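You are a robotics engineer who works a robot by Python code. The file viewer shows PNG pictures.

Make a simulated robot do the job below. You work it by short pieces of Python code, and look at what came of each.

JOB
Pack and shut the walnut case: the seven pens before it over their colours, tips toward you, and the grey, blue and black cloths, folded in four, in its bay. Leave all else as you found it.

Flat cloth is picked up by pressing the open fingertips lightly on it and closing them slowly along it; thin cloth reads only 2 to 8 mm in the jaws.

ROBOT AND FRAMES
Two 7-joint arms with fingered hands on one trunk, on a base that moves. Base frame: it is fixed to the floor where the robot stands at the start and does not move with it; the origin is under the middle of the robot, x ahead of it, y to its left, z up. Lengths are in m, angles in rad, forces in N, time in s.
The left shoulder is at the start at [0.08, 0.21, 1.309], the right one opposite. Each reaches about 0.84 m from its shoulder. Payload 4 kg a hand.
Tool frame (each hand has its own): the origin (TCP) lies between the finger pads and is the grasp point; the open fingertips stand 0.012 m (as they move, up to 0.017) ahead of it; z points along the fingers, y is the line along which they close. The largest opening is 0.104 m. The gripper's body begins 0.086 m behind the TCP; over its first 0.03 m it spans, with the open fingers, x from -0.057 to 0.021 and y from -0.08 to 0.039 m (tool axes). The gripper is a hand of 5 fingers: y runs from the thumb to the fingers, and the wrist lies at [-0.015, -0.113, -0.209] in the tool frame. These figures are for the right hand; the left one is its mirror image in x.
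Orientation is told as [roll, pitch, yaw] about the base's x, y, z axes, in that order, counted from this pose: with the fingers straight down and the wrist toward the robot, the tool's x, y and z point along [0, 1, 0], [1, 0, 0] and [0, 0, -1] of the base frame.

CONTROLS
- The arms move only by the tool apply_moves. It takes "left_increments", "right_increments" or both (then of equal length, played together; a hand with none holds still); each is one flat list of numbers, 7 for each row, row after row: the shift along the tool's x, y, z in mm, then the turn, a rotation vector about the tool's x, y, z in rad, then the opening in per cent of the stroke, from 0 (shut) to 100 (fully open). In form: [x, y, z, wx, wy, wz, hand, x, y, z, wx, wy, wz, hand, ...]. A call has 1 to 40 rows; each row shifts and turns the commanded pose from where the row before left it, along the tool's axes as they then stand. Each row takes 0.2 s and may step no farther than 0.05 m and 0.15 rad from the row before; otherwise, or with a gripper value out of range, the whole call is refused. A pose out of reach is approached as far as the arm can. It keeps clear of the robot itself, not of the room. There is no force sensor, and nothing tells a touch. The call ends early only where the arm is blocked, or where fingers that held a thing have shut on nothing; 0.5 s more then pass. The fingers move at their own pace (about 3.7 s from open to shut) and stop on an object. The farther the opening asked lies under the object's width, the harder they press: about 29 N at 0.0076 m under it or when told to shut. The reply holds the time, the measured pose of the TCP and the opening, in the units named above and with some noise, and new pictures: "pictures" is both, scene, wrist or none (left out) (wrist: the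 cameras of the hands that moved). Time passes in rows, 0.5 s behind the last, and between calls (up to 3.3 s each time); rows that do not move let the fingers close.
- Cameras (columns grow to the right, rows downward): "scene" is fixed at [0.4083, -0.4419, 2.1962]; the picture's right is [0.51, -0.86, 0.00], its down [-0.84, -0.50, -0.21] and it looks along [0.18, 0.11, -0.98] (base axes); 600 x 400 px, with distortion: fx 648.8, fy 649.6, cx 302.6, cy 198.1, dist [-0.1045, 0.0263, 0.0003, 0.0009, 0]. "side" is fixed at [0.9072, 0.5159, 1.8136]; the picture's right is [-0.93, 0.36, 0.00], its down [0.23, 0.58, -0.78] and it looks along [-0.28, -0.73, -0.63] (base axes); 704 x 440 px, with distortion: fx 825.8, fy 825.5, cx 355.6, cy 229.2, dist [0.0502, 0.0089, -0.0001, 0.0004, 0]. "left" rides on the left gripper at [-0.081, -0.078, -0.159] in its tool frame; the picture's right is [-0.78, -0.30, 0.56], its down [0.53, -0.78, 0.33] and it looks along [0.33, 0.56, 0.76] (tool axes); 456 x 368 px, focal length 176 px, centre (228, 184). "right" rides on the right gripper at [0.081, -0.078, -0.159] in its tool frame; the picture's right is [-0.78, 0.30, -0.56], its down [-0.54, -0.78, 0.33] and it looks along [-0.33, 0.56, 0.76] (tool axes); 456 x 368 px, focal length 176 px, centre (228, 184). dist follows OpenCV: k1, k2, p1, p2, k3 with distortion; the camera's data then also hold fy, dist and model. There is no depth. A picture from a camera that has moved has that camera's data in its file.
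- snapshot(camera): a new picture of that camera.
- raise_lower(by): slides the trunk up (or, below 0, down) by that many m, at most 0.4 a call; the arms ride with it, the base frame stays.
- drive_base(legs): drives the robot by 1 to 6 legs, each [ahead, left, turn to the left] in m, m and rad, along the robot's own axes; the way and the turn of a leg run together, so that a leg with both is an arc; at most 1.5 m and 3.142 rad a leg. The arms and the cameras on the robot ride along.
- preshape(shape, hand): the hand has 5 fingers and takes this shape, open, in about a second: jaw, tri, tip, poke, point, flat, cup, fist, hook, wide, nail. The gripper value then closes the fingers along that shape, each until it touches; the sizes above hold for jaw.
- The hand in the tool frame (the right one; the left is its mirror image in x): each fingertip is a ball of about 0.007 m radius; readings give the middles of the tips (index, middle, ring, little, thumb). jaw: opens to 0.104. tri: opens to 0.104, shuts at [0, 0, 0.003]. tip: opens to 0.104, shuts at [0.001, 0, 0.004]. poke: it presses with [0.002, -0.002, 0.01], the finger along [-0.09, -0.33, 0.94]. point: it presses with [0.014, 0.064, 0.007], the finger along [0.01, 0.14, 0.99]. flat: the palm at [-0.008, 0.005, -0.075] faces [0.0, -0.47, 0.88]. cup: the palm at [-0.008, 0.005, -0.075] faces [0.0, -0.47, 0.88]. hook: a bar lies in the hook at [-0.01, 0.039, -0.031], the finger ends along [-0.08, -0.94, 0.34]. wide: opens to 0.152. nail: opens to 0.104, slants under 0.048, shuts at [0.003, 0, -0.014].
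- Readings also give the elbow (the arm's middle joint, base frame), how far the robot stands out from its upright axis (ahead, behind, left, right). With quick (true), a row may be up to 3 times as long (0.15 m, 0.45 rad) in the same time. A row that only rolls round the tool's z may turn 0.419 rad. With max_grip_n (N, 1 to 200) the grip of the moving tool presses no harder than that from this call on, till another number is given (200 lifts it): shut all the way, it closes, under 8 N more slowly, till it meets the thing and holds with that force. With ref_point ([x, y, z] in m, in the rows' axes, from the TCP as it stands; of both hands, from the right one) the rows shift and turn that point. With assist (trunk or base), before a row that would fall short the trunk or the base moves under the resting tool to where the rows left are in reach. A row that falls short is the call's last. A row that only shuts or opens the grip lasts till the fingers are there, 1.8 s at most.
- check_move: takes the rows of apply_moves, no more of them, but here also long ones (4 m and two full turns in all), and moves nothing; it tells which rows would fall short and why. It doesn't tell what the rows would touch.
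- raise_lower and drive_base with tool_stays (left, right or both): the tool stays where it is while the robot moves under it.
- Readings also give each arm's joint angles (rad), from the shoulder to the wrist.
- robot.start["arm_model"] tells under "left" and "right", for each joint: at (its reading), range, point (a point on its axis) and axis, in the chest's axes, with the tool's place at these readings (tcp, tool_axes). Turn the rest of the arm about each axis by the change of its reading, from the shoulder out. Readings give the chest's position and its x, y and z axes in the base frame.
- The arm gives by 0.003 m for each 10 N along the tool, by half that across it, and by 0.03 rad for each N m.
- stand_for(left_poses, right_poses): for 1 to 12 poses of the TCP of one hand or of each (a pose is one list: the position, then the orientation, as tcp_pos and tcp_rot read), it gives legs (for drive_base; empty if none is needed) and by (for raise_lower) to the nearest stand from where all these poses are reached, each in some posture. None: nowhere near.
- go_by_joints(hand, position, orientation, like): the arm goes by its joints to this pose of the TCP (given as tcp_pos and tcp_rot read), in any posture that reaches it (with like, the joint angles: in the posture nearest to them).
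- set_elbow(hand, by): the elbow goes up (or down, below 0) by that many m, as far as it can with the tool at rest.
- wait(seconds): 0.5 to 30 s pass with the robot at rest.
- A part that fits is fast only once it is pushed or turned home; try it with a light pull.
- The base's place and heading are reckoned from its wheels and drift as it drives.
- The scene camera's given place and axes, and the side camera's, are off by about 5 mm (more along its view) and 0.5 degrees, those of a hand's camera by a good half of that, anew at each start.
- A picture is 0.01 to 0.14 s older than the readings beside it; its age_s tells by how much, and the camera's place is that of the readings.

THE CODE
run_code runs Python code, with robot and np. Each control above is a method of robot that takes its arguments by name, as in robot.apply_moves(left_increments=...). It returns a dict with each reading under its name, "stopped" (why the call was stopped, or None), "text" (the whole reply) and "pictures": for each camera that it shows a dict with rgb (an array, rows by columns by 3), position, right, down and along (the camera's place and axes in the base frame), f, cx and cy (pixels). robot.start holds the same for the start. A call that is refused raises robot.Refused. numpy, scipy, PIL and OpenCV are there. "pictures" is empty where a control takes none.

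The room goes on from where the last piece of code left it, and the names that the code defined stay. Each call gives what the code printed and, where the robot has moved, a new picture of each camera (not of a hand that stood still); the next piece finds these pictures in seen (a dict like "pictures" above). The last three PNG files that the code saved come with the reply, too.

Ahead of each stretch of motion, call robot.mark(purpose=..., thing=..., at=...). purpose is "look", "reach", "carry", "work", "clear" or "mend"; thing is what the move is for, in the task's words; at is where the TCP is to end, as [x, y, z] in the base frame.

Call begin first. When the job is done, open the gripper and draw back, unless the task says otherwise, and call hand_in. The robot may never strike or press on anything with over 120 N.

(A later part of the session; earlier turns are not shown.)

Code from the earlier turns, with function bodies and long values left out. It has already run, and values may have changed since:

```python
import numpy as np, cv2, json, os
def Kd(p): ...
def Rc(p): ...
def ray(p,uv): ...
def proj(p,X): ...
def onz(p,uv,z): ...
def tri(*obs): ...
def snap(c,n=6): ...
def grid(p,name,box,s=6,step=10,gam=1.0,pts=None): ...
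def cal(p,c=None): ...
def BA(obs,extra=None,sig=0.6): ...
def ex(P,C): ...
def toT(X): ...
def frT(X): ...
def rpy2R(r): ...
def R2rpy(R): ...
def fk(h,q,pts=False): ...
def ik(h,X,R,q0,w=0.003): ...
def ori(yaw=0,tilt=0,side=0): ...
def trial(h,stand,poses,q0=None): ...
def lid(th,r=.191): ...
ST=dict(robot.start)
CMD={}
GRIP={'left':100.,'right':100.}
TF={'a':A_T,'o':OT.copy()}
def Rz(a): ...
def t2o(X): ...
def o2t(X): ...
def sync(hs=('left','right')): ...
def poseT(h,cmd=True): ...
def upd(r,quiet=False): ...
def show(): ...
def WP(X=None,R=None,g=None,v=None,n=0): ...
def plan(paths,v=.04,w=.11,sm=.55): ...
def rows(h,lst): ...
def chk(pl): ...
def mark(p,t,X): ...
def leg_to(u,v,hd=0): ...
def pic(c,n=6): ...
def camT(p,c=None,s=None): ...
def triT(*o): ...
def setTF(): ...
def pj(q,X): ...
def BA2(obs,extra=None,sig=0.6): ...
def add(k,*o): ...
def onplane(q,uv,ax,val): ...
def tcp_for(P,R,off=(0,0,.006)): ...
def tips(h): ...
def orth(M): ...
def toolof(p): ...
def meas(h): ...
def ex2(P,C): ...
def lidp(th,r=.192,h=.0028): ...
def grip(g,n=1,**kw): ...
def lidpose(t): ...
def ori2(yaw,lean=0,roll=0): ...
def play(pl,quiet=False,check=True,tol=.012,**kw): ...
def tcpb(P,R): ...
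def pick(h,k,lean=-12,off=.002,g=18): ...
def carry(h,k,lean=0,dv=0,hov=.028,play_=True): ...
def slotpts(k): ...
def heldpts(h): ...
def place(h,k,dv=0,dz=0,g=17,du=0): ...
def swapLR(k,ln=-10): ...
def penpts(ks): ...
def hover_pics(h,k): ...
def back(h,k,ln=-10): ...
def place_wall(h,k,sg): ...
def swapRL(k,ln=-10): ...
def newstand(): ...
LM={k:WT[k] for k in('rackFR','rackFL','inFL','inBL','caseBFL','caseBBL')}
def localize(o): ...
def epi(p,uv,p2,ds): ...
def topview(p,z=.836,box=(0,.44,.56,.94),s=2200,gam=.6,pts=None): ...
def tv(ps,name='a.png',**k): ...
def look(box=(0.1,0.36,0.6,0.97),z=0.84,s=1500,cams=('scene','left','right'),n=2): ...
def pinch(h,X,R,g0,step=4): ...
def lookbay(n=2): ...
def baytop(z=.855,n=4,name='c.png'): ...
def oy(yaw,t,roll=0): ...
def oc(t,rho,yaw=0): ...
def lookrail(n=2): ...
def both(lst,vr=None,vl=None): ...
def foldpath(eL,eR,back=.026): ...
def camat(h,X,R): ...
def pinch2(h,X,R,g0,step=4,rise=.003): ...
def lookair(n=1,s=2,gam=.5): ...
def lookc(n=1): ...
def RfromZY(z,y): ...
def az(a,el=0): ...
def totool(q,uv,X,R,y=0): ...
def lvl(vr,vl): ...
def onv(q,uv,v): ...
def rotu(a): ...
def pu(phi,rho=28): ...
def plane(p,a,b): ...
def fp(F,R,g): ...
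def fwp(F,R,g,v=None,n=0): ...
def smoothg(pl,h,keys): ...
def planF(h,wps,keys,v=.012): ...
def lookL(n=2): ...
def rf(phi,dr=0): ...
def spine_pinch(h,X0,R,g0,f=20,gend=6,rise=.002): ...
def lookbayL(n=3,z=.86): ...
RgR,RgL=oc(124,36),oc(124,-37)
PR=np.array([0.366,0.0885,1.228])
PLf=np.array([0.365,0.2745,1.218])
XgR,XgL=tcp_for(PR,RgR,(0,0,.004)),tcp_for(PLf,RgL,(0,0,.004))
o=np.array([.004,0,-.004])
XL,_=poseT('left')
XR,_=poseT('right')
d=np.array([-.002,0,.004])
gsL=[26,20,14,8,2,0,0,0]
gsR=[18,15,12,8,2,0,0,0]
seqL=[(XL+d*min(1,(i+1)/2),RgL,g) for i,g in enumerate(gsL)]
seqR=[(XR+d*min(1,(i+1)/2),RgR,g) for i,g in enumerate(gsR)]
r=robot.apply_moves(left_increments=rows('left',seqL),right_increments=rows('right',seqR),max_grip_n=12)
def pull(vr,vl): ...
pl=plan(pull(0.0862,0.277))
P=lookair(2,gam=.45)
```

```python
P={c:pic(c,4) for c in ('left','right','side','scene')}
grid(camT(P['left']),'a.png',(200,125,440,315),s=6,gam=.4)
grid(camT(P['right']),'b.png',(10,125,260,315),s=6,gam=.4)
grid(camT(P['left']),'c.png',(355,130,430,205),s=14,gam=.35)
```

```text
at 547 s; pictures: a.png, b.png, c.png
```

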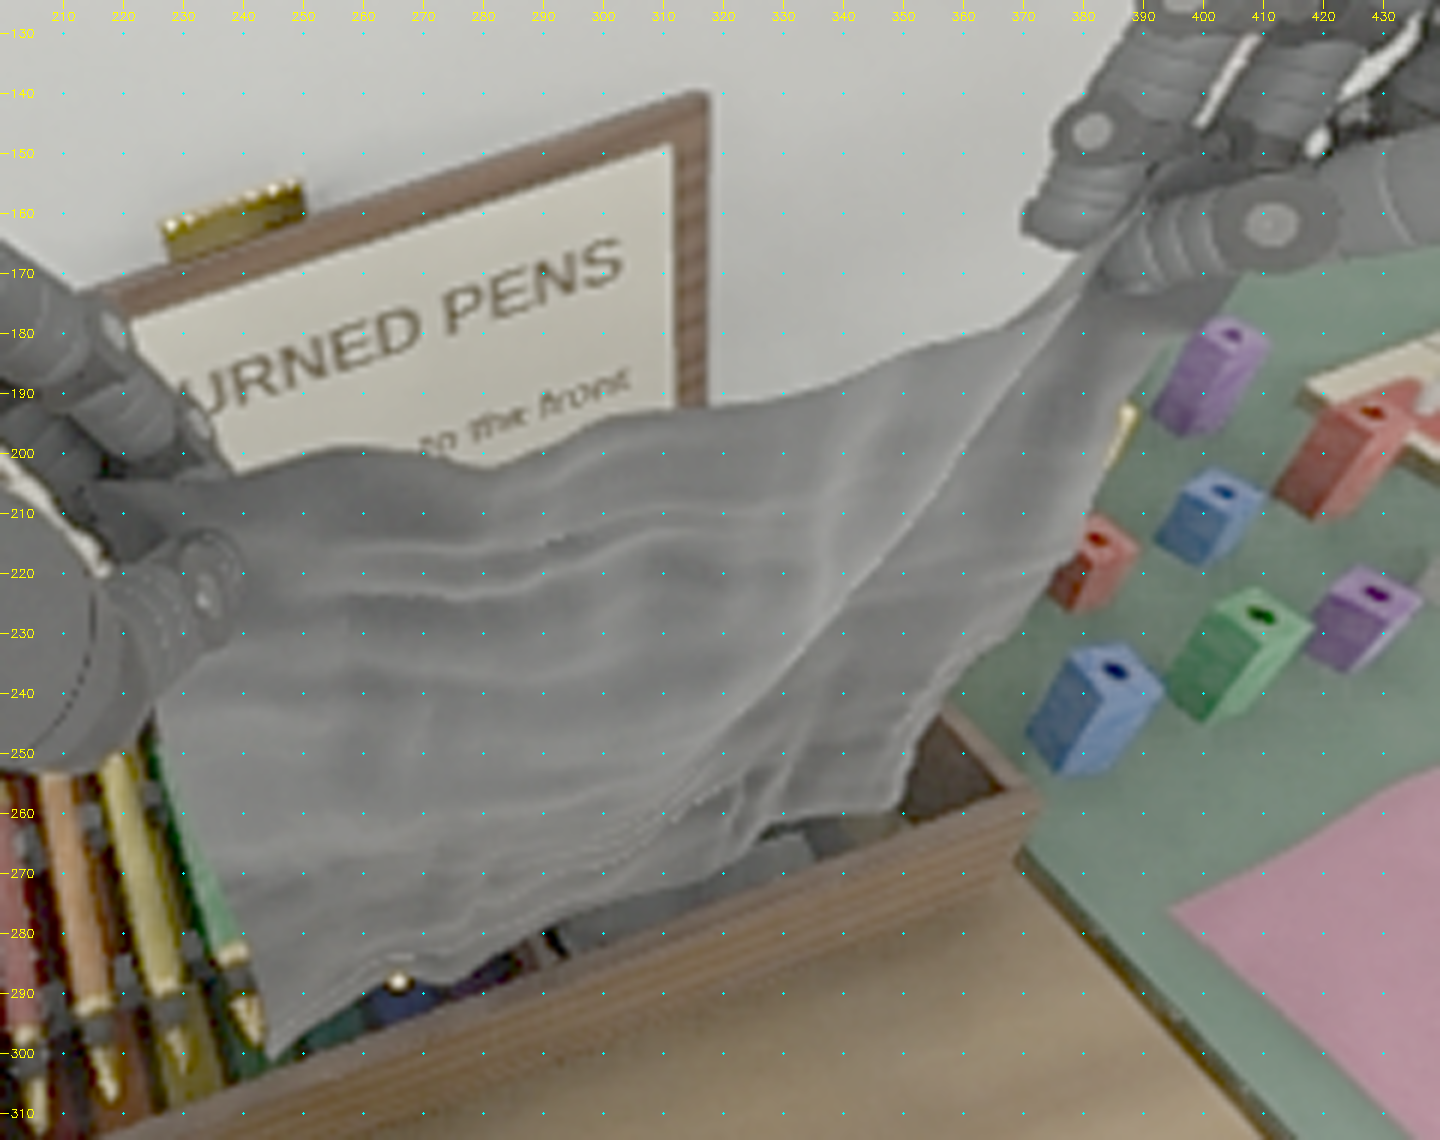

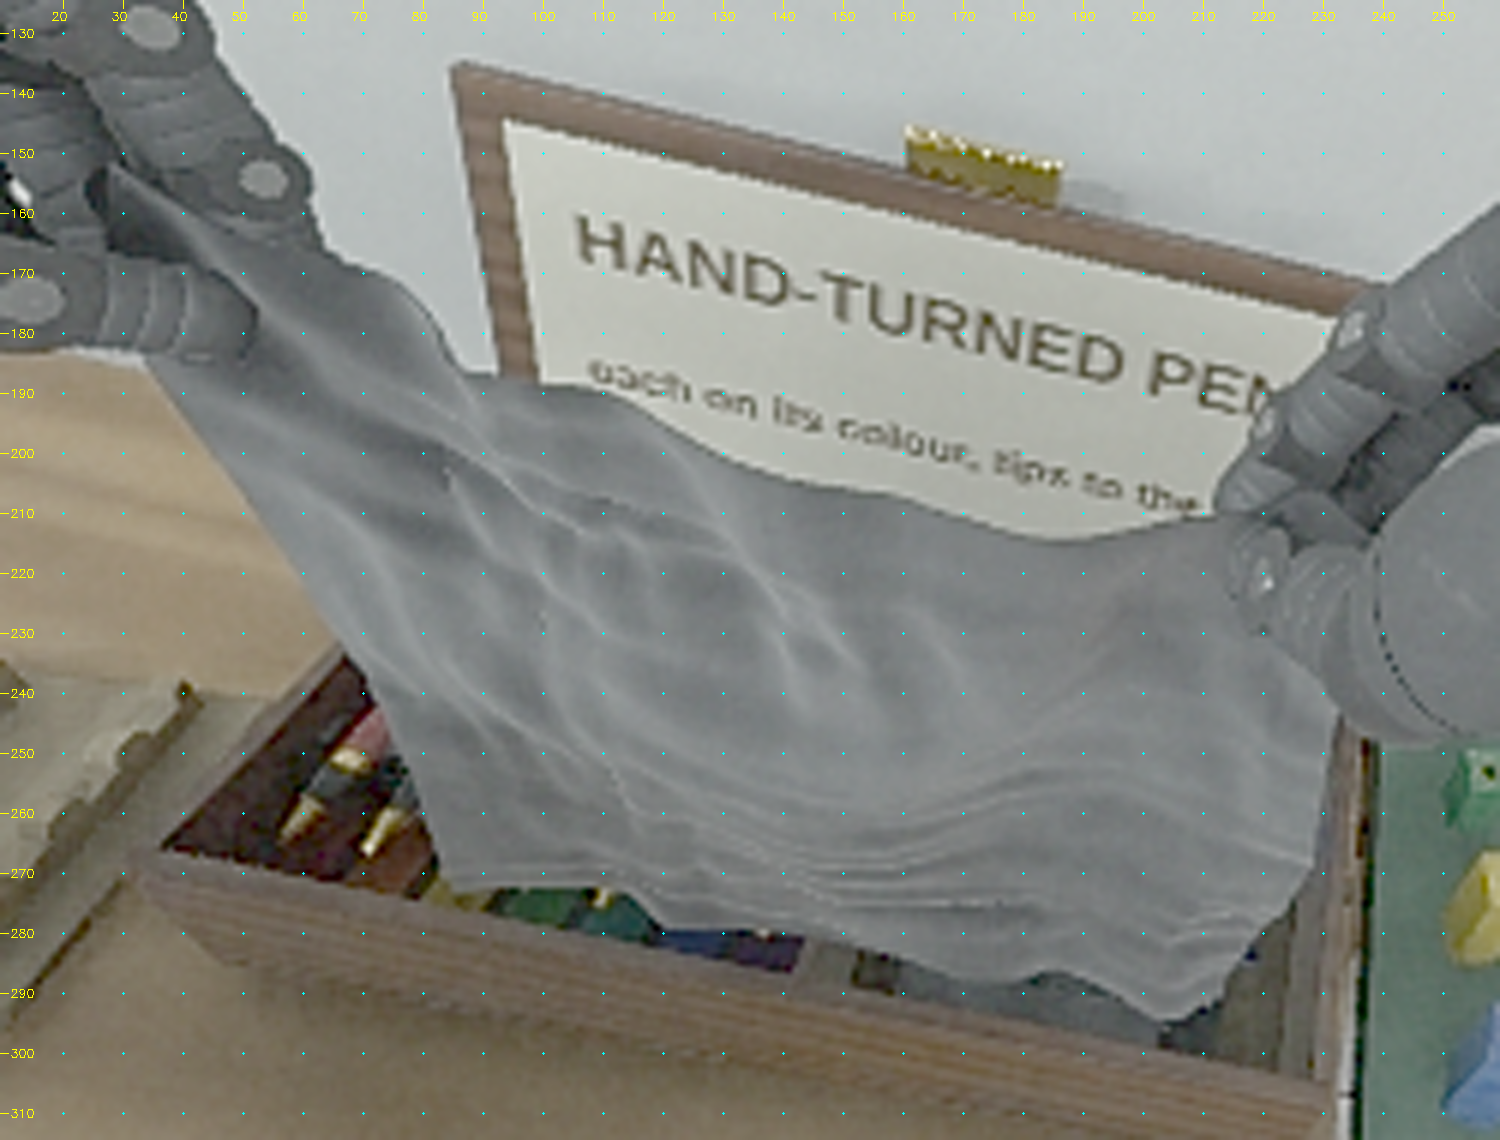

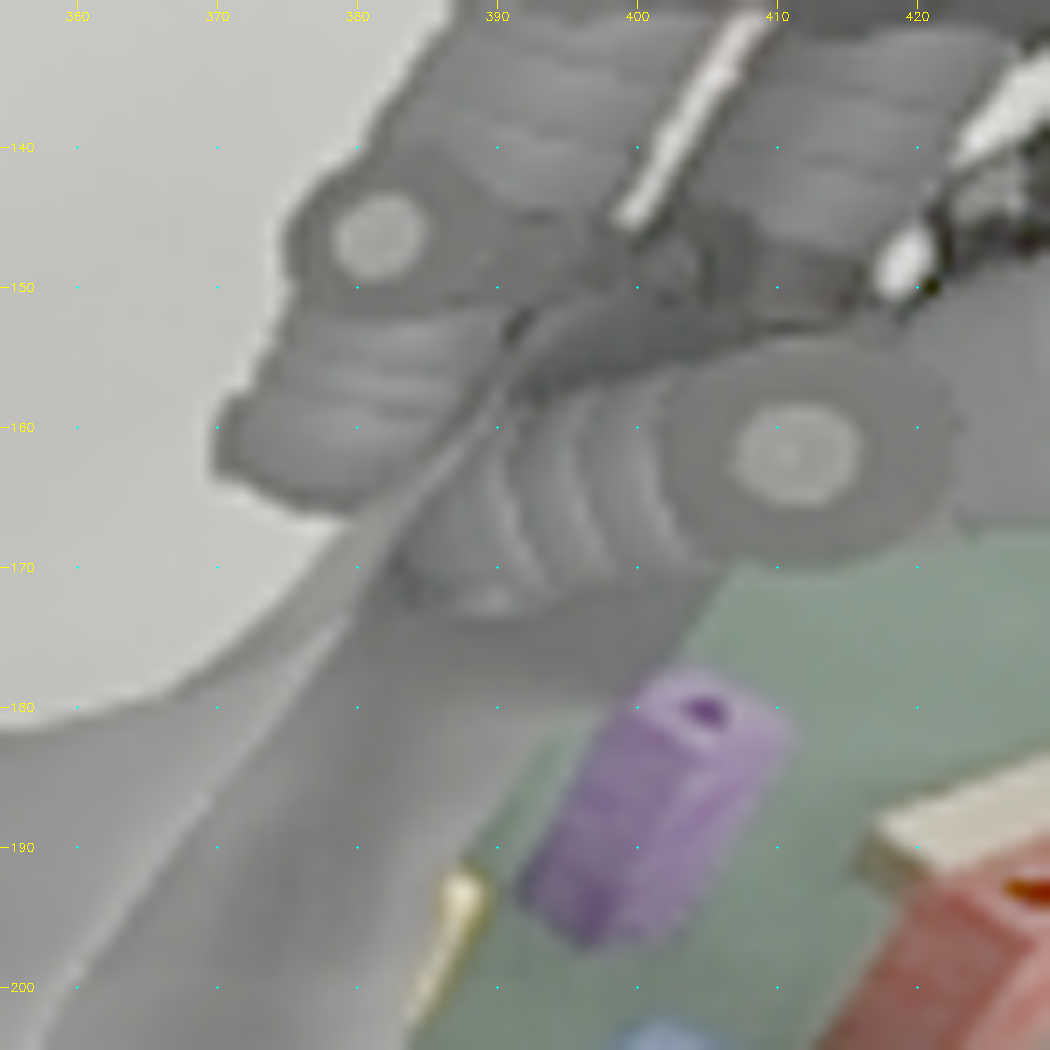

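```python
for n,a,b in [('BL',(244.5,301),(84,272.5)),('BR',(349,259.5),(211,291)),('BR2',(349,259.5),(205,294.5)),('TL',(214,204.5),(28,152)),('top mid',(281,202.5),(135,203))]:
    print(n,triT((P['left'],a),(P['right'],b)))
st=np.array([-0.245,0.68,1.308])
VLk,VRk=0.950,0.755
trial('right',st,[([0.30,VRk,1.15],oc(12,26,-8)),([0.348,VRk,1.08],oc(0,21,-8)),([0.2,VRk,.957],oc(15,20,-8)),([0.115,VRk,0.895],oc(25,20,-8)),([0.2,VRk,.91],oc(0,17,-6)),([0.29,VRk,.861],oc(-25,15,-6))],np.array(ST['right_joint angles']))
trial('left',st,[([0.30,VLk,1.15],oc(12,-26,0)),([0.348,VLk,1.08],oc(0,-21)),([0.2,VLk,.957],oc(15,-20)),([0.115,VLk,0.895],oc(25,-20)),([0.2,VLk,.91],oc(0,-17)),([0.29,VLk,.861],oc(-25,-15,2))],np.array(ST['left_joint angles']))
print(leg_to(-0.245,0.68))
```

```text
BL (array([0.1943, 0.2997, 0.9502]), [array([0.1, 0.5]), array([ 0.3, -0.5])])
BR (array([0.2142, 0.0619, 0.915 ]), [array([-1.1, -2. ]), array([-0.5,  2.2])])
BR2 (array([0.2031, 0.074 , 0.9359]), [array([0. , 0.1]), array([ 0. , -0.1])])
TL (array([0.2074, 0.2904, 1.1996]), [array([-0. , -0.1]), array([-0. ,  0.1])])
top mid (array([0.2321, 0.2035, 1.1334]), [array([0.9, 2.1]), array([ 0.7, -2.3])])
right [0.3   0.755 1.15 ] err 0.0001 [-0.93  0.76  0.47  1.71 -0.4  -1.4   0.51] elbow [-0.06  0.63  1.08] wrist [0.14 0.67 1.3 ]
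right [0.348 0.755 1.08 ] err 0.0000 [-0.81  0.87  0.51  1.34 -0.39 -1.37  0.5 ] elbow [-0.02  0.64  1.1 ] wrist [0.22 0.68 1.27]
right [0.2   0.755 0.957] err 0.0001 [-1.09  0.12  0.27  1.74 -0.6  -1.07  1.1 ] elbow [-0.16  0.49  1.01] wrist [0.03 0.69 1.11]
right [0.115 0.755 0.895] err 0.0001 [-1.22 -0.13  0.02  1.66 -1.09 -1.07  1.72] elbow [-0.19  0.42  1.01] wrist [-0.08  0.7   1.02]
right [0.2   0.755 0.91 ] err 0.0001 [-0.9   0.22  0.2   1.61 -0.34 -1.18  0.92] elbow [-0.14  0.51  1.01] wrist [0.08 0.69 1.11]
right [0.29  0.755 0.861] err 0.0001 [-0.61  0.73  0.31  0.85 -0.12 -1.26  0.6 ] elbow [-0.02  0.58  1.07] wrist [0.26 0.69 1.09]
left [0.3  0.95 1.15] err 0.0001 [ 0.97  0.81 -0.68  1.73  1.01 -1.41  0.23] elbow [-0.06  1.07  1.09] wrist [0.15 1.06 1.3 ]
left [0.348 0.95  1.08 ] err 0.0000 [ 0.83  0.92 -0.78  1.42  0.93 -1.37  0.24] elbow [-0.02  1.07  1.12] wrist [0.23 1.04 1.27]
left [0.2   0.95  0.957] err 0.0001 [ 1.07 -0.03 -0.45  1.89  0.77 -1.28 -0.55] elbow [-0.19  0.87  1.01] wrist [0.04 1.04 1.11]
left [0.115 0.95  0.895] err 0.0001 [ 1.14 -0.37 -0.11  1.82  1.1  -1.32 -1.23] elbow [-0.22  0.78  1.04] wrist [-0.07  1.04  1.02]
left [0.2  0.95 0.91] err 0.0001 [ 0.82  0.08 -0.35  1.76  0.54 -1.35 -0.35] elbow [-0.17  0.9   1.01] wrist [0.09 1.03 1.11]
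left [0.29  0.95  0.861] err 0.0001 [ 0.5   0.63 -0.41  1.02  0.47 -1.42  0.  ] elbow [-0.03  0.98  1.06] wrist [0.27 1.02 1.09]
[0.016641622974254786, 0.44370386259979455, 0.007409608413049773]
at 547 s; pictures: none, as the robot has not moved
```

```python
mark('carry','black cloth',[0.215,0.53,1.18])
r=robot.drive_base(legs=[leg_to(-0.245,0.68)]); upd(r,True); print(r.get('stopped')); newstand()
P={c:pic(c,3) for c in ('left','scene','right')}
pts=[LM[k] for k in ('inFL','inBL','caseBFL','caseBBL','tFL','rackFL','rackFR','rackBL')]+[np.array([0.443,0.921,0.835])]
grid(camT(P['left']),'a.png',(150,120,456,368),s=4,gam=.45,pts=pts)
grid(camT(P['right']),'b.png',(0,120,330,368),s=4,gam=.45,pts=pts)
```

```text
None
left T [0.2165 0.7206 1.1792] dcmd mm [0. 0. 0.] rot err 0.000 gap 0.0031 q [ 0.59  0.77 -0.98  2.24  0.44 -1.52  1.  ] elb [-0.01  1.01  1.08]
right T [0.2179 0.531  1.1801] dcmd mm [0. 0. 0.] rot err 0.000 gap 0.0013 q [-0.57  0.62  0.79  2.31  0.13 -1.85 -0.  ] elb [-0.04  0.57  1.05]
t 550.2 chest [-0.2429  0.6747  1.3077]
at 551 s; pictures: scene, right, left, side, a.png, b.png
```

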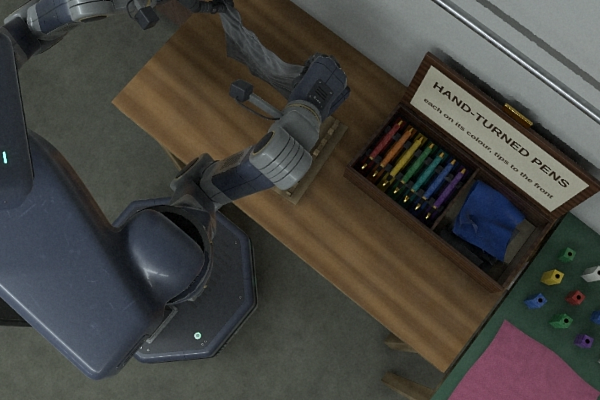

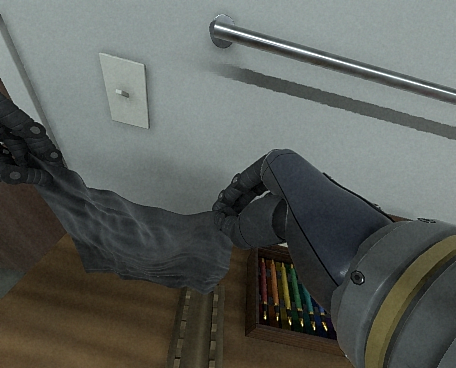

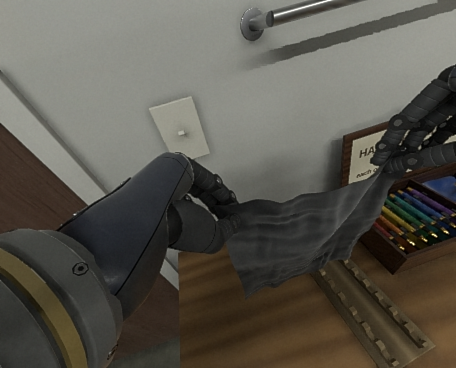

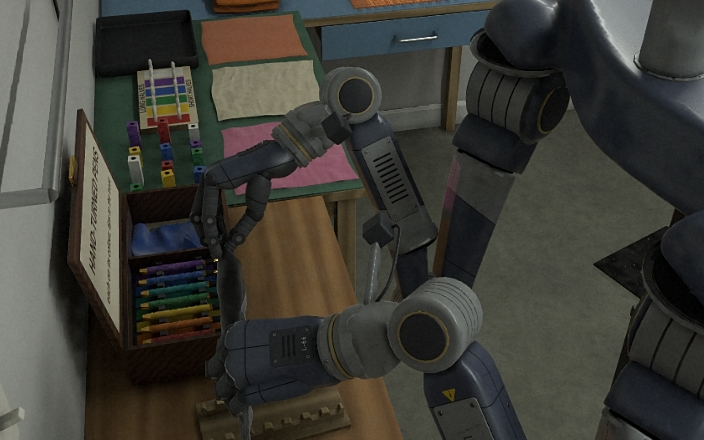

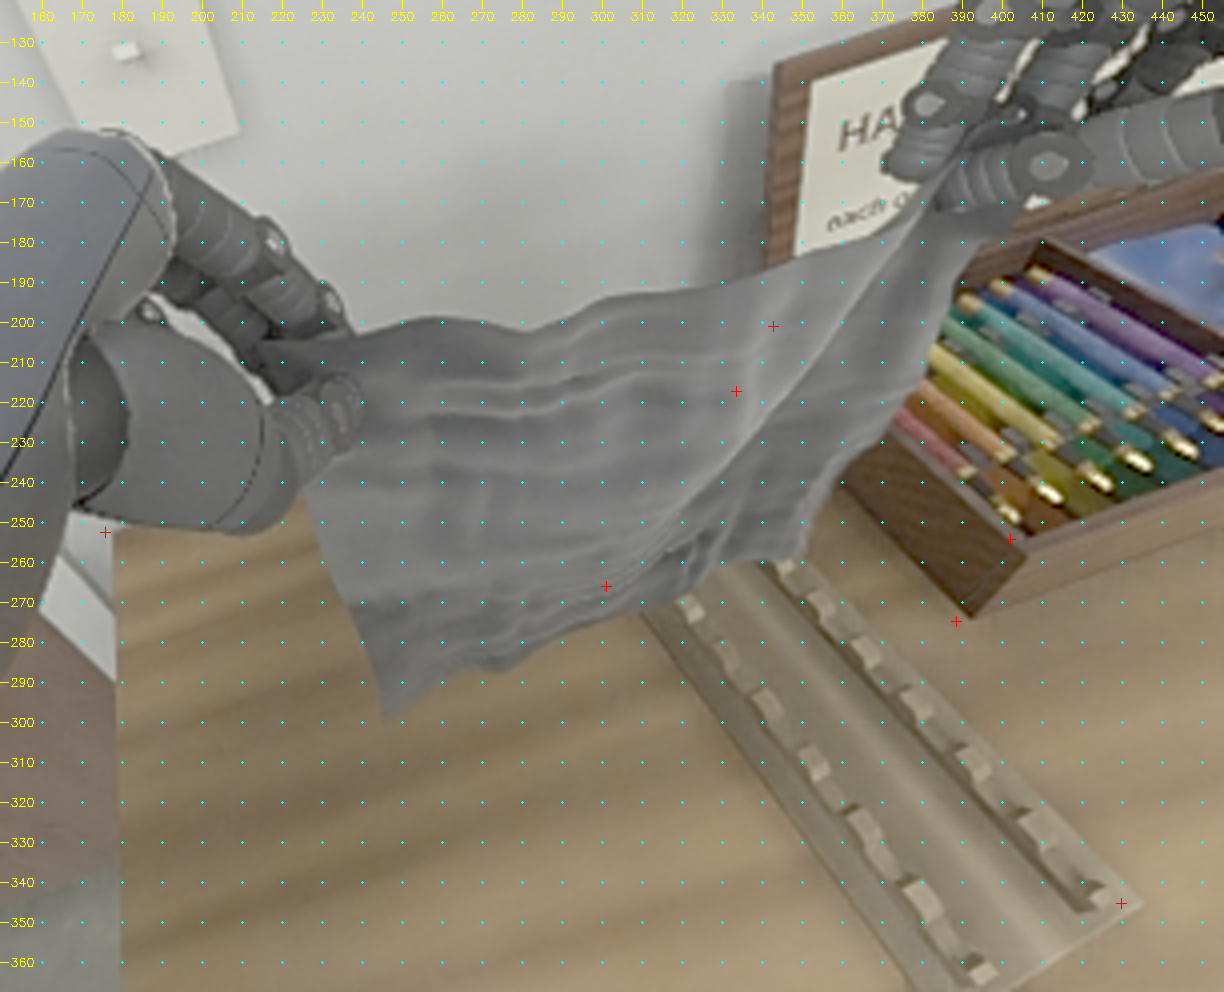

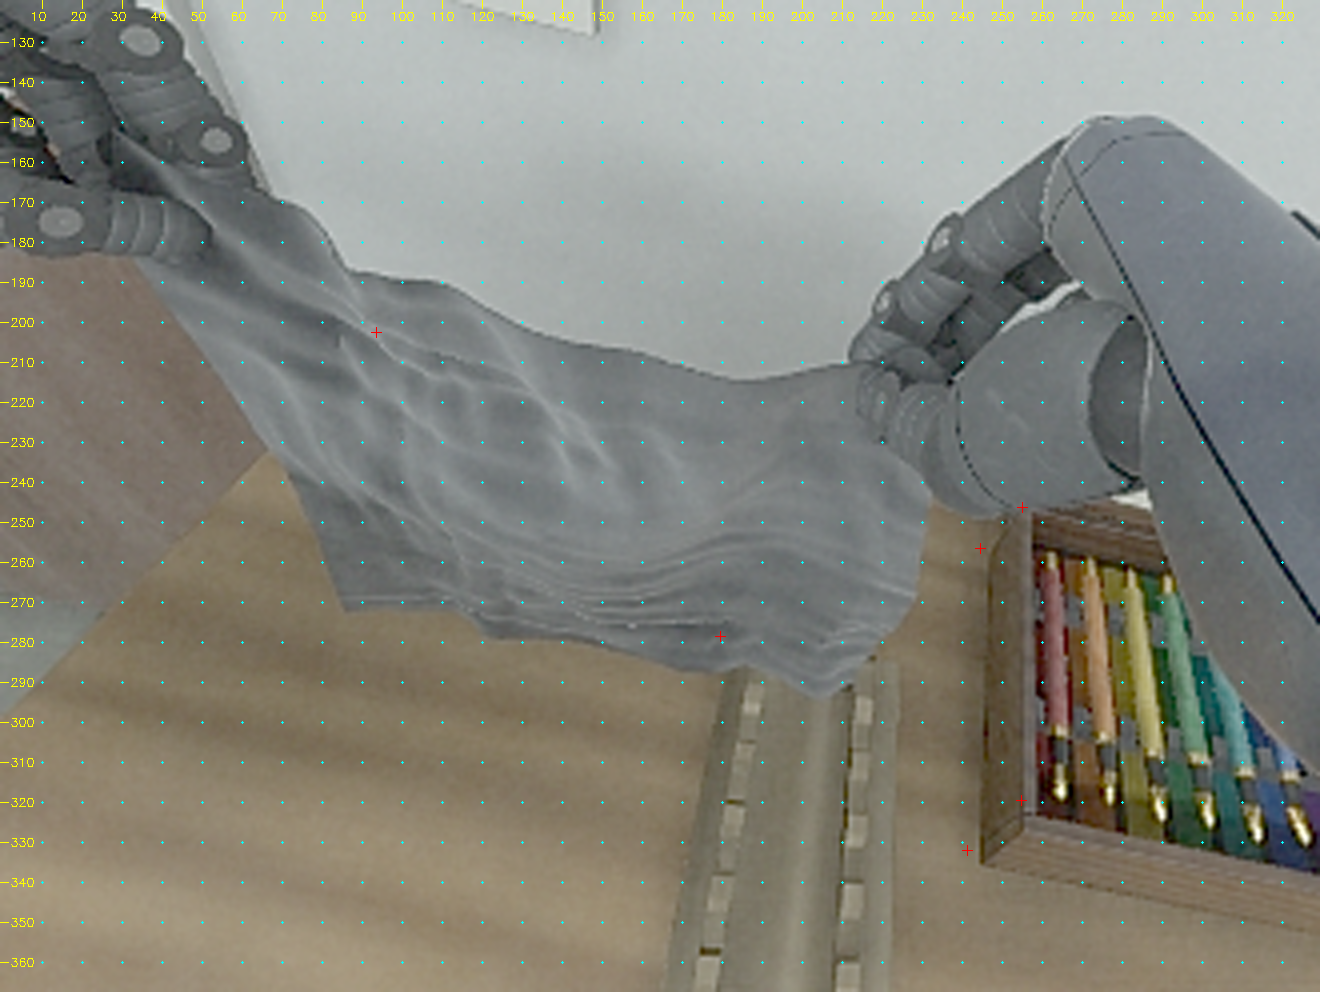

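```python
localize([(P['left'],LM['caseBFL'],(392.5,274)),(P['left'],LM['inFL'],(406.5,254)),(P['left'],LM['rackFR'],(435.5,345)),(P['left'],[0.443,0.921,0.835],(178,252)),
          (P['right'],LM['caseBFL'],(244.5,335.5)),(P['right'],LM['inFL'],(258.5,322.5)),(P['right'],LM['inBL'],(257.5,248)),(P['right'],LM['caseBBL'],(247,258))])
sync(); show()
VLk,VRk=0.949,0.753
a={'left':[WP([0.25,0.86,1.16],oc(14,-26),g=0,v=.022),WP([0.295,VLk,1.135],oc(9,-24),v=.016)],'right':[WP([0.25,0.666,1.16],oc(14,26,-8),g=0,v=.022),WP([0.295,VRk,1.135],oc(9,24,-8),v=.016)]}
b=both([(0.33,1.11,5,23,.012),(0.346,1.088,0,21,.008),(0.340,1.064,0,20,.008),(0.285,1.025,5,20,.014),(0.20,0.96,15,20,.018),(0.112,0.895,25,20,.016)],VRk,VLk)
pl=plan({h:a[h]+b[h] for h in a}); chk(pl)
print([round(float(np.linalg.norm(l[0]-r[0])),3) for l,r in zip(pl['left'],pl['right'])][:16])
```

```text
shift [-0.0005 -0.004  -0.0072] res [ 0.3  0.8  0.2  0.2 -0.2  0.6  0.3  0.4  0.2 -1.2  0.1 -0.6  0.3 -0.2  0.2 -0.1]
left T [0.2189 0.7284 1.1792] dcmd mm [0. 0. 0.] rot err 0.000 gap 0.0031 q [ 0.59  0.77 -0.98  2.24  0.44 -1.52  1.  ] elb [-0.01  1.02  1.08]
right T [0.2204 0.5389 1.1801] dcmd mm [0. 0. 0.] rot err 0.000 gap 0.0013 q [-0.57  0.62  0.79  2.31  0.13 -1.85 -0.  ] elb [-0.03  0.57  1.06]
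t 550.2 chest [-0.2405  0.6823  1.3077]
43 rows: every row is in reach
left fingertips at the last pose, as now bent (base frame): [[0.749, 0.171, 0.897], [0.751, 0.187, 0.892], [0.753, 0.204, 0.886], [0.754, 0.223, 0.893], [0.739, 0.179, 0.894]]
right fingertips at the last pose, as now bent (base frame): [[0.719, -0.009, 0.897], [0.716, -0.024, 0.892], [0.707, -0.04, 0.888], [0.701, -0.058, 0.894], [0.708, -0.012, 0.894]]
[0.19, 0.19, 0.191, 0.192, 0.192, 0.193, 0.194, 0.194, 0.195, 0.195, 0.195, 0.195, 0.196, 0.196, 0.196, 0.196]
at 551 s; pictures: scene, side
```

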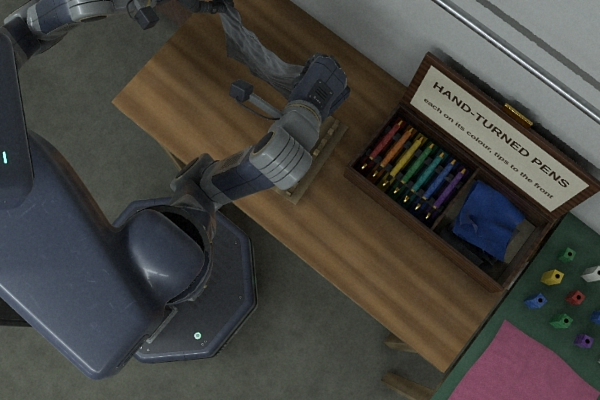

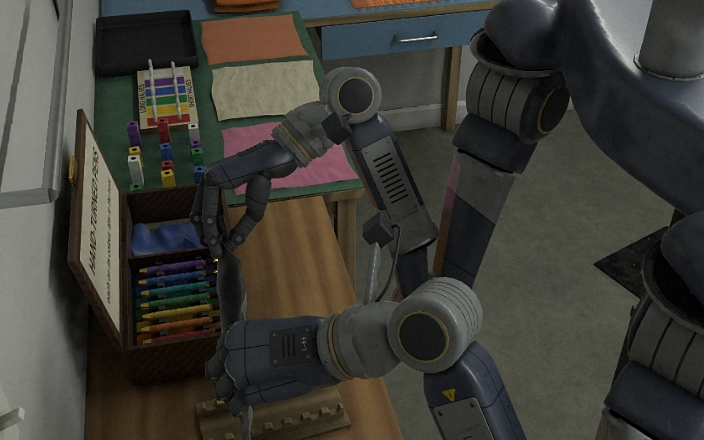

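```python
for h in a: a[h][0]['v']=.028; a[h][1]['v']=.02
pl=plan({h:a[h]+b[h] for h in a}); print(len(pl['left']))
mark('work','black cloth',[0.112,VRk,0.895])
play(pl,True); show()
P=look(box=(0.04,0.42,0.66,1.02),z=0.838,s=1500)
```

```text
40
left T [0.1122 0.9495 0.8951] dcmd mm [0.2 0.5 0.1] rot err 0.002 gap 0.0031 q [ 1.5  -0.43 -0.31  1.84  1.01 -1.45 -1.33] elb [-0.18  0.75  1.04]
right T [0.1113 0.7529 0.8956] dcmd mm [-0.7 -0.1  0.6] rot err 0.002 gap 0.001 q [-1.42 -0.17  0.17  1.69 -1.08 -1.12  1.75] elb [-0.18  0.41  1.01]
t 559.5 chest [-0.2417  0.6848  1.3078]
at 560 s; pictures: scene, right, left, side, a.png, b.png
```

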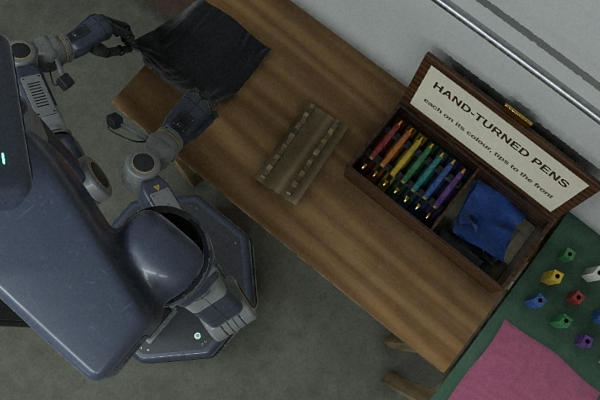

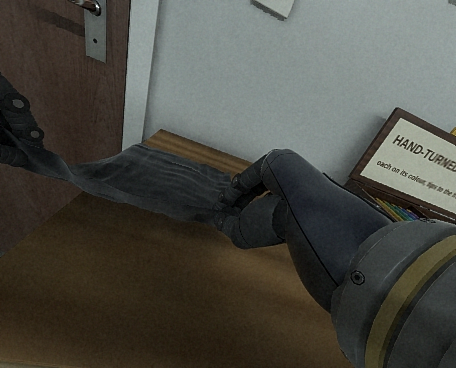

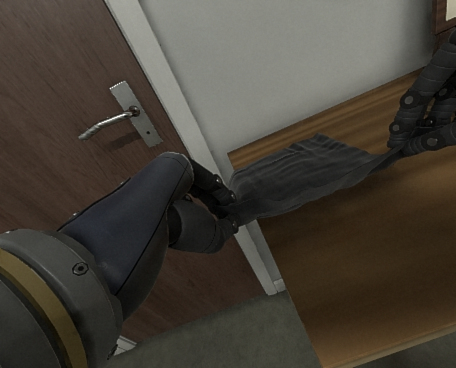

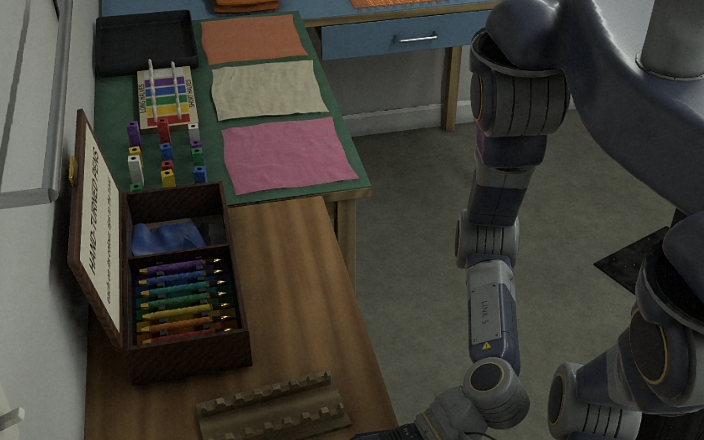

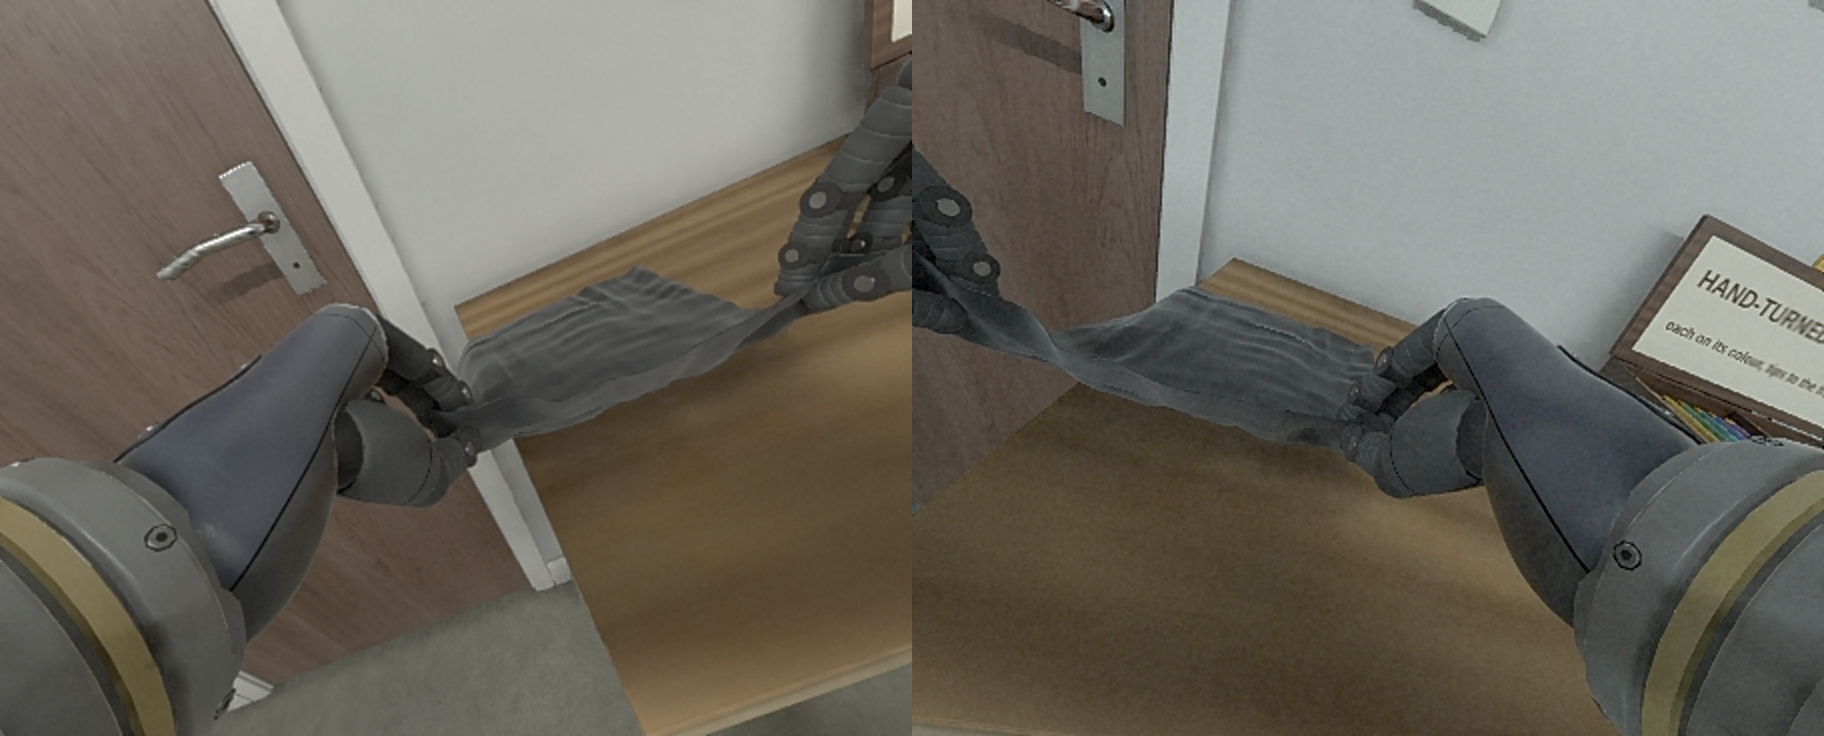

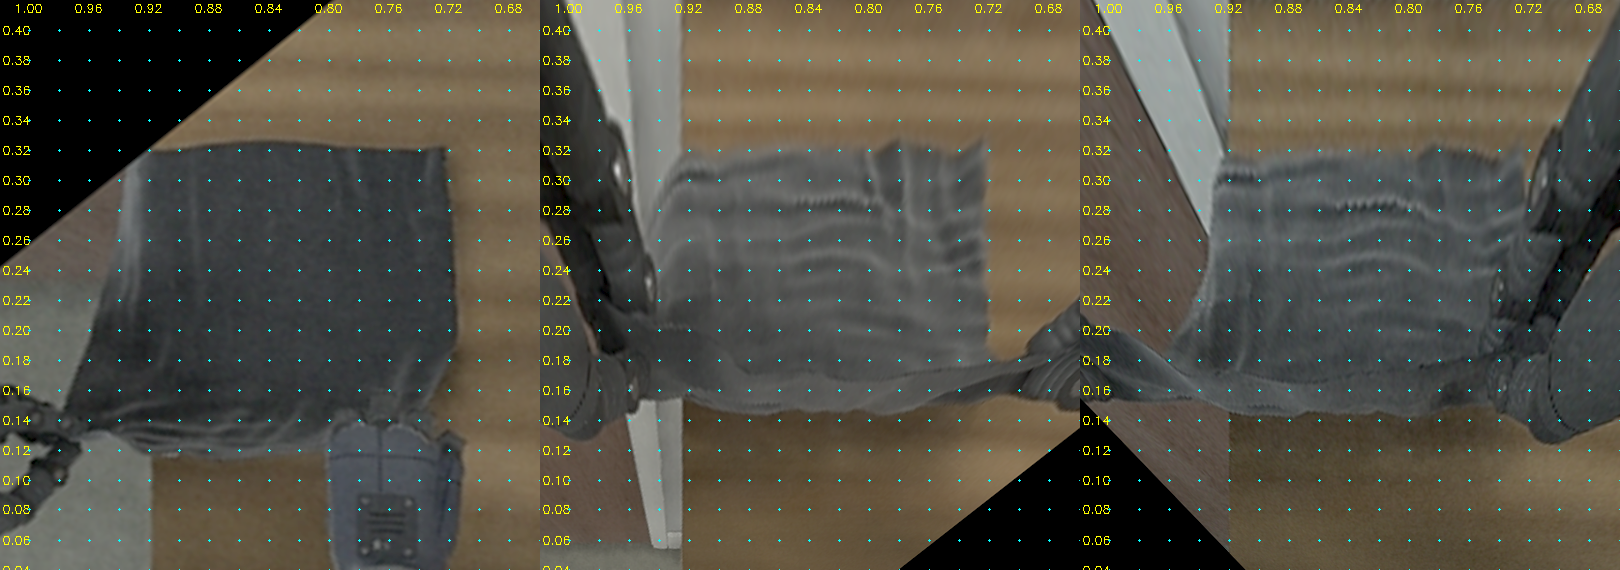

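```python
pl=plan({'left':[WP([0.078,0.964,0.888],oc(14,-20),g=0,v=.009)],'right':[WP([0.078,0.763,0.888],oc(14,20,-8),g=0,v=.009)]}); chk(pl)
mark('work','black cloth',[0.078,0.763,0.888])
play(pl,True); show(); print(np.round(ST['right_fingertips'],4)); print(np.round(ST['left_fingertips'],4))
P=look(box=(0.02,0.38,0.66,1.02),z=0.838,s=1500,n=3)
```

```text
6 rows: every row is in reach
left fingertips at the last pose, as now bent (base frame): [[0.719, 0.19, 0.888], [0.719, 0.207, 0.882], [0.721, 0.224, 0.878], [0.723, 0.243, 0.885], [0.708, 0.199, 0.887]]
right fingertips at the last pose, as now bent (base frame): [[0.688, 0.007, 0.889], [0.683, -0.009, 0.884], [0.674, -0.024, 0.88], [0.669, -0.042, 0.886], [0.677, 0.004, 0.888]]
left T [0.0783 0.9647 0.8881] dcmd mm [0.3 0.7 0.1] rot err 0.006 gap 0.0031 q [ 1.47 -0.39 -0.26  1.9   0.85 -1.54 -1.18] elb [-0.18  0.76  1.04]
right T [0.0779 0.7628 0.8889] dcmd mm [-0.1 -0.2  0.9] rot err 0.005 gap 0.001 q [-1.41 -0.14  0.13  1.76 -0.85 -1.21  1.65] elb [-0.18  0.41  1.01]
t 561.3 chest [-0.2419  0.6851  1.3078]
[[ 0.0069  0.0066  0.0041]
 [-0.0102  0.0058  0.0026]
 [-0.0271  0.0008 -0.0002]
 [-0.0437  0.003  -0.0115]
 [ 0.0016 -0.0023  0.0012]]
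[[-0.007   0.0096  0.0032]
 [ 0.01    0.0048  0.0025]
 [ 0.0273  0.0027  0.0004]
 [ 0.0429  0.0034 -0.0116]
 [-0.0011 -0.0038 -0.0003]]
at 561 s; pictures: scene, right, left, side, a.png, b.png
```

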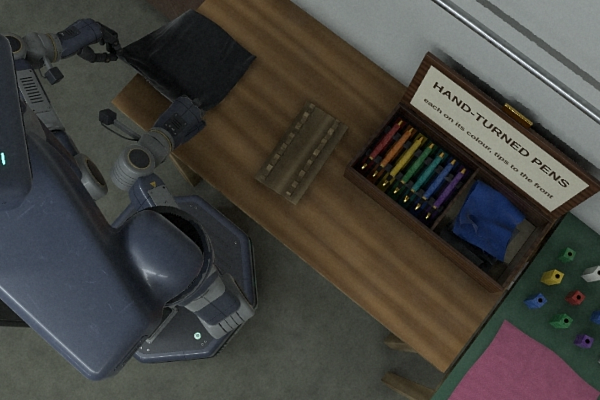

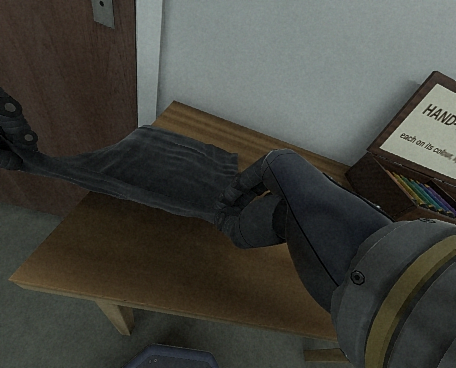

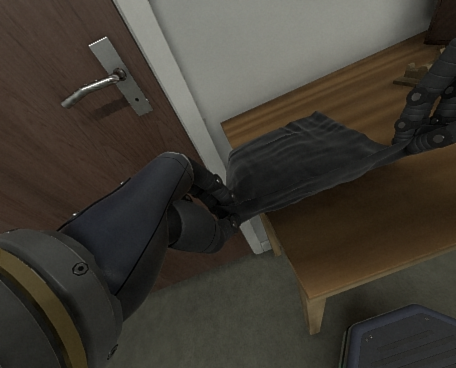

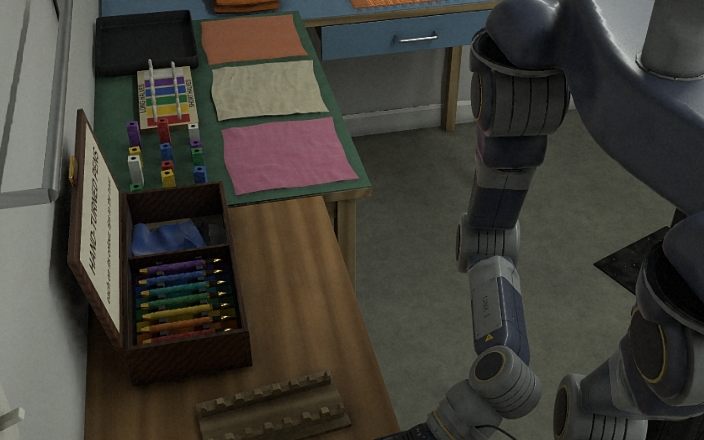

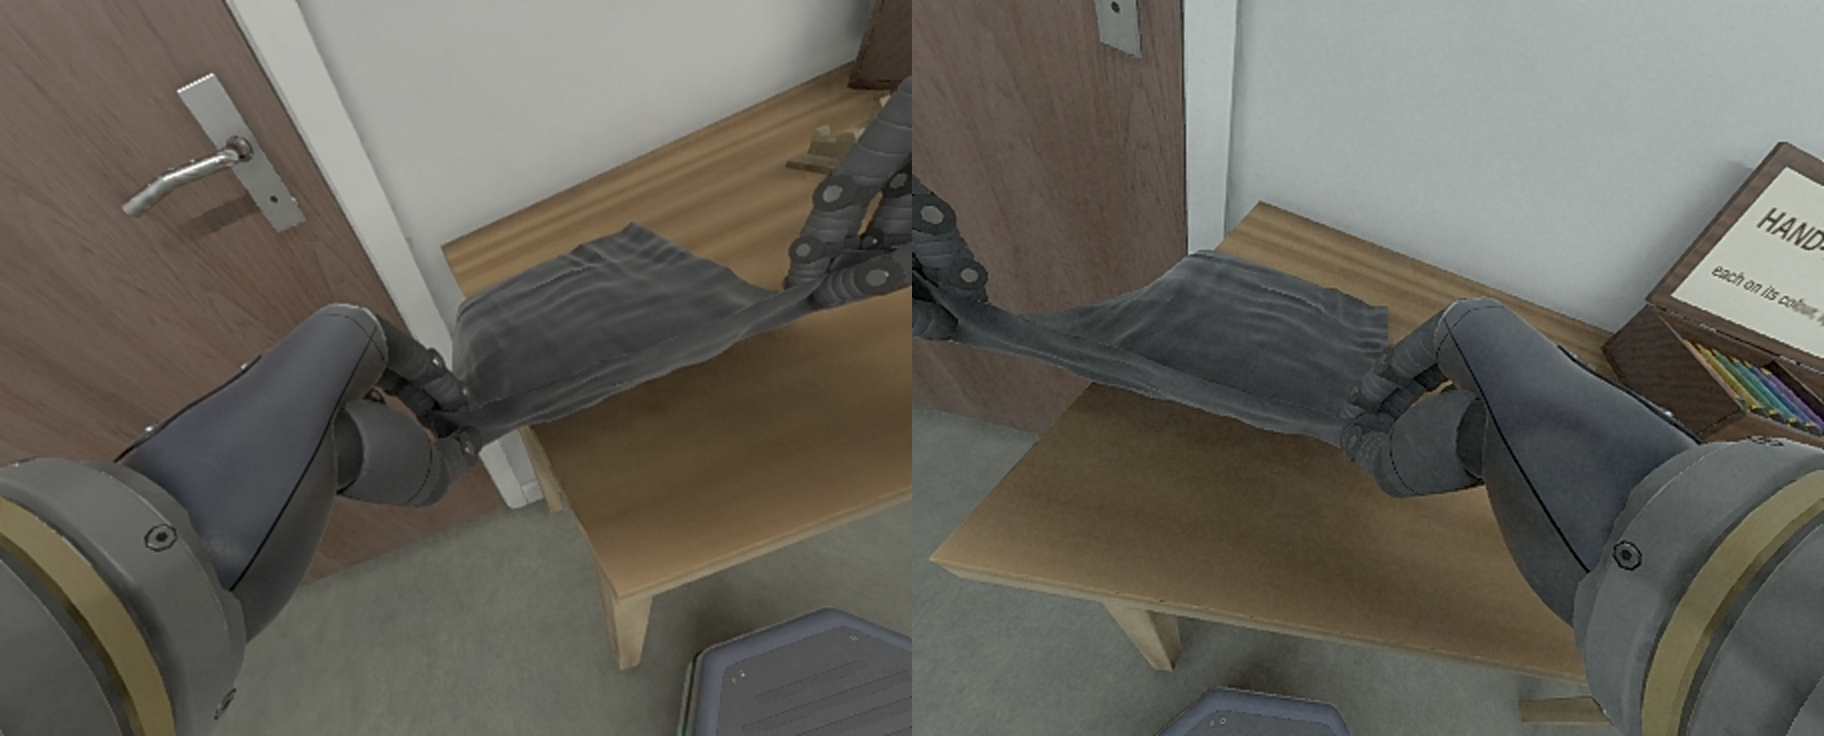

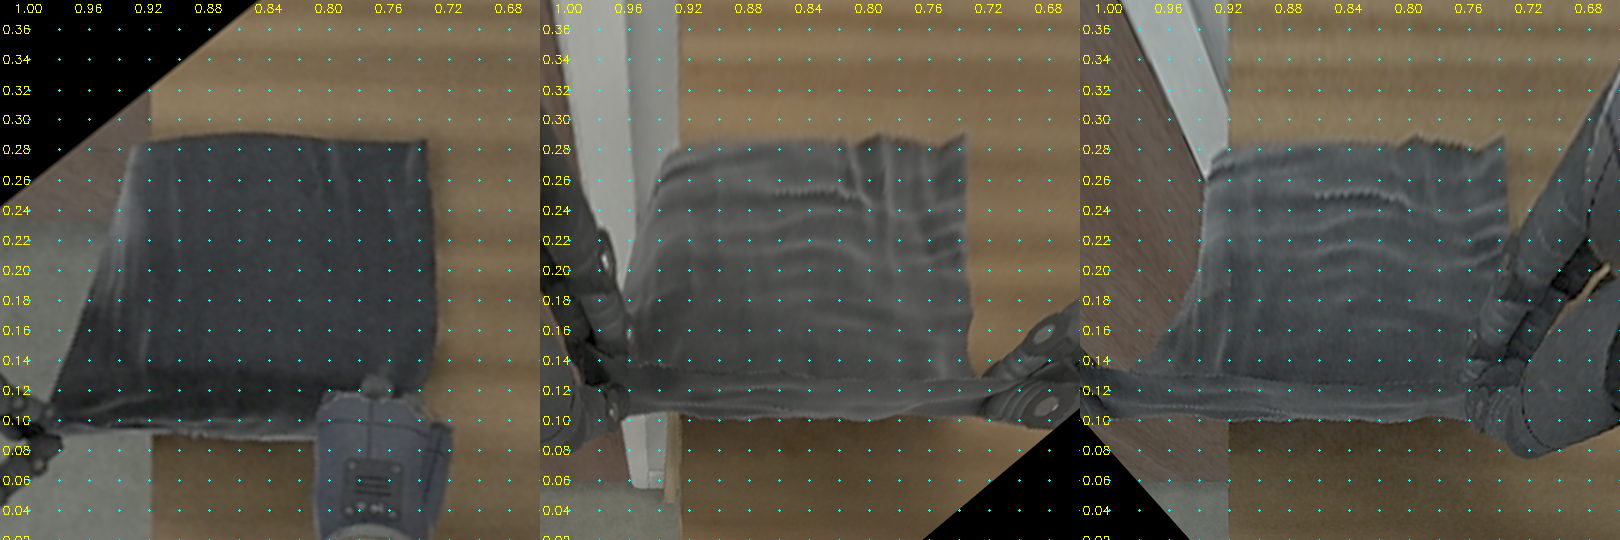

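```python
fp_=foldpath((0.285,0.957),(0.293,0.755),back=.016)
fp_['left'][-1]['X'][2]=0.850; fp_['left'][-2]['X'][2]=0.872
for h in fp_:
    fp_[h][0]['X'][2]=0.912; fp_[h][1]['X'][2]=0.905
pl=plan(fp_); chk(pl)
mark('work','black cloth',[0.277,0.755,0.861])
play(pl,True); show()
P=look(box=(0.10,0.36,0.68,1.0),z=0.84,s=1700,n=3)
```

```text
18 rows: every row is in reach
left fingertips at the last pose, as now bent (base frame): [[0.905, 0.153, 0.843], [0.902, 0.17, 0.842], [0.901, 0.189, 0.84], [0.908, 0.206, 0.848], [0.896, 0.161, 0.851]]
right fingertips at the last pose, as now bent (base frame): [[0.881, -0.032, 0.857], [0.875, -0.047, 0.854], [0.865, -0.063, 0.855], [0.865, -0.082, 0.861], [0.871, -0.036, 0.863]]
left T [0.2698 0.9564 0.8497] dcmd mm [ 0.8 -0.6 -0.3] rot err 0.005 gap 0.0031 q [ 0.76  0.62 -0.82  1.13  0.65 -1.36  0.11] elb [-0.06  1.02  1.06]
right T [0.2773 0.7544 0.8626] dcmd mm [ 0.3 -0.6  1.6] rot err 0.005 gap 0.001 q [-0.77  0.69  0.58  0.99 -0.24 -1.3   0.51] elb [-0.04  0.61  1.07]
t 566.1 chest [-0.2398  0.6862  1.3081]
at 566 s; pictures: scene, right, left, side, a.png, b.png
```

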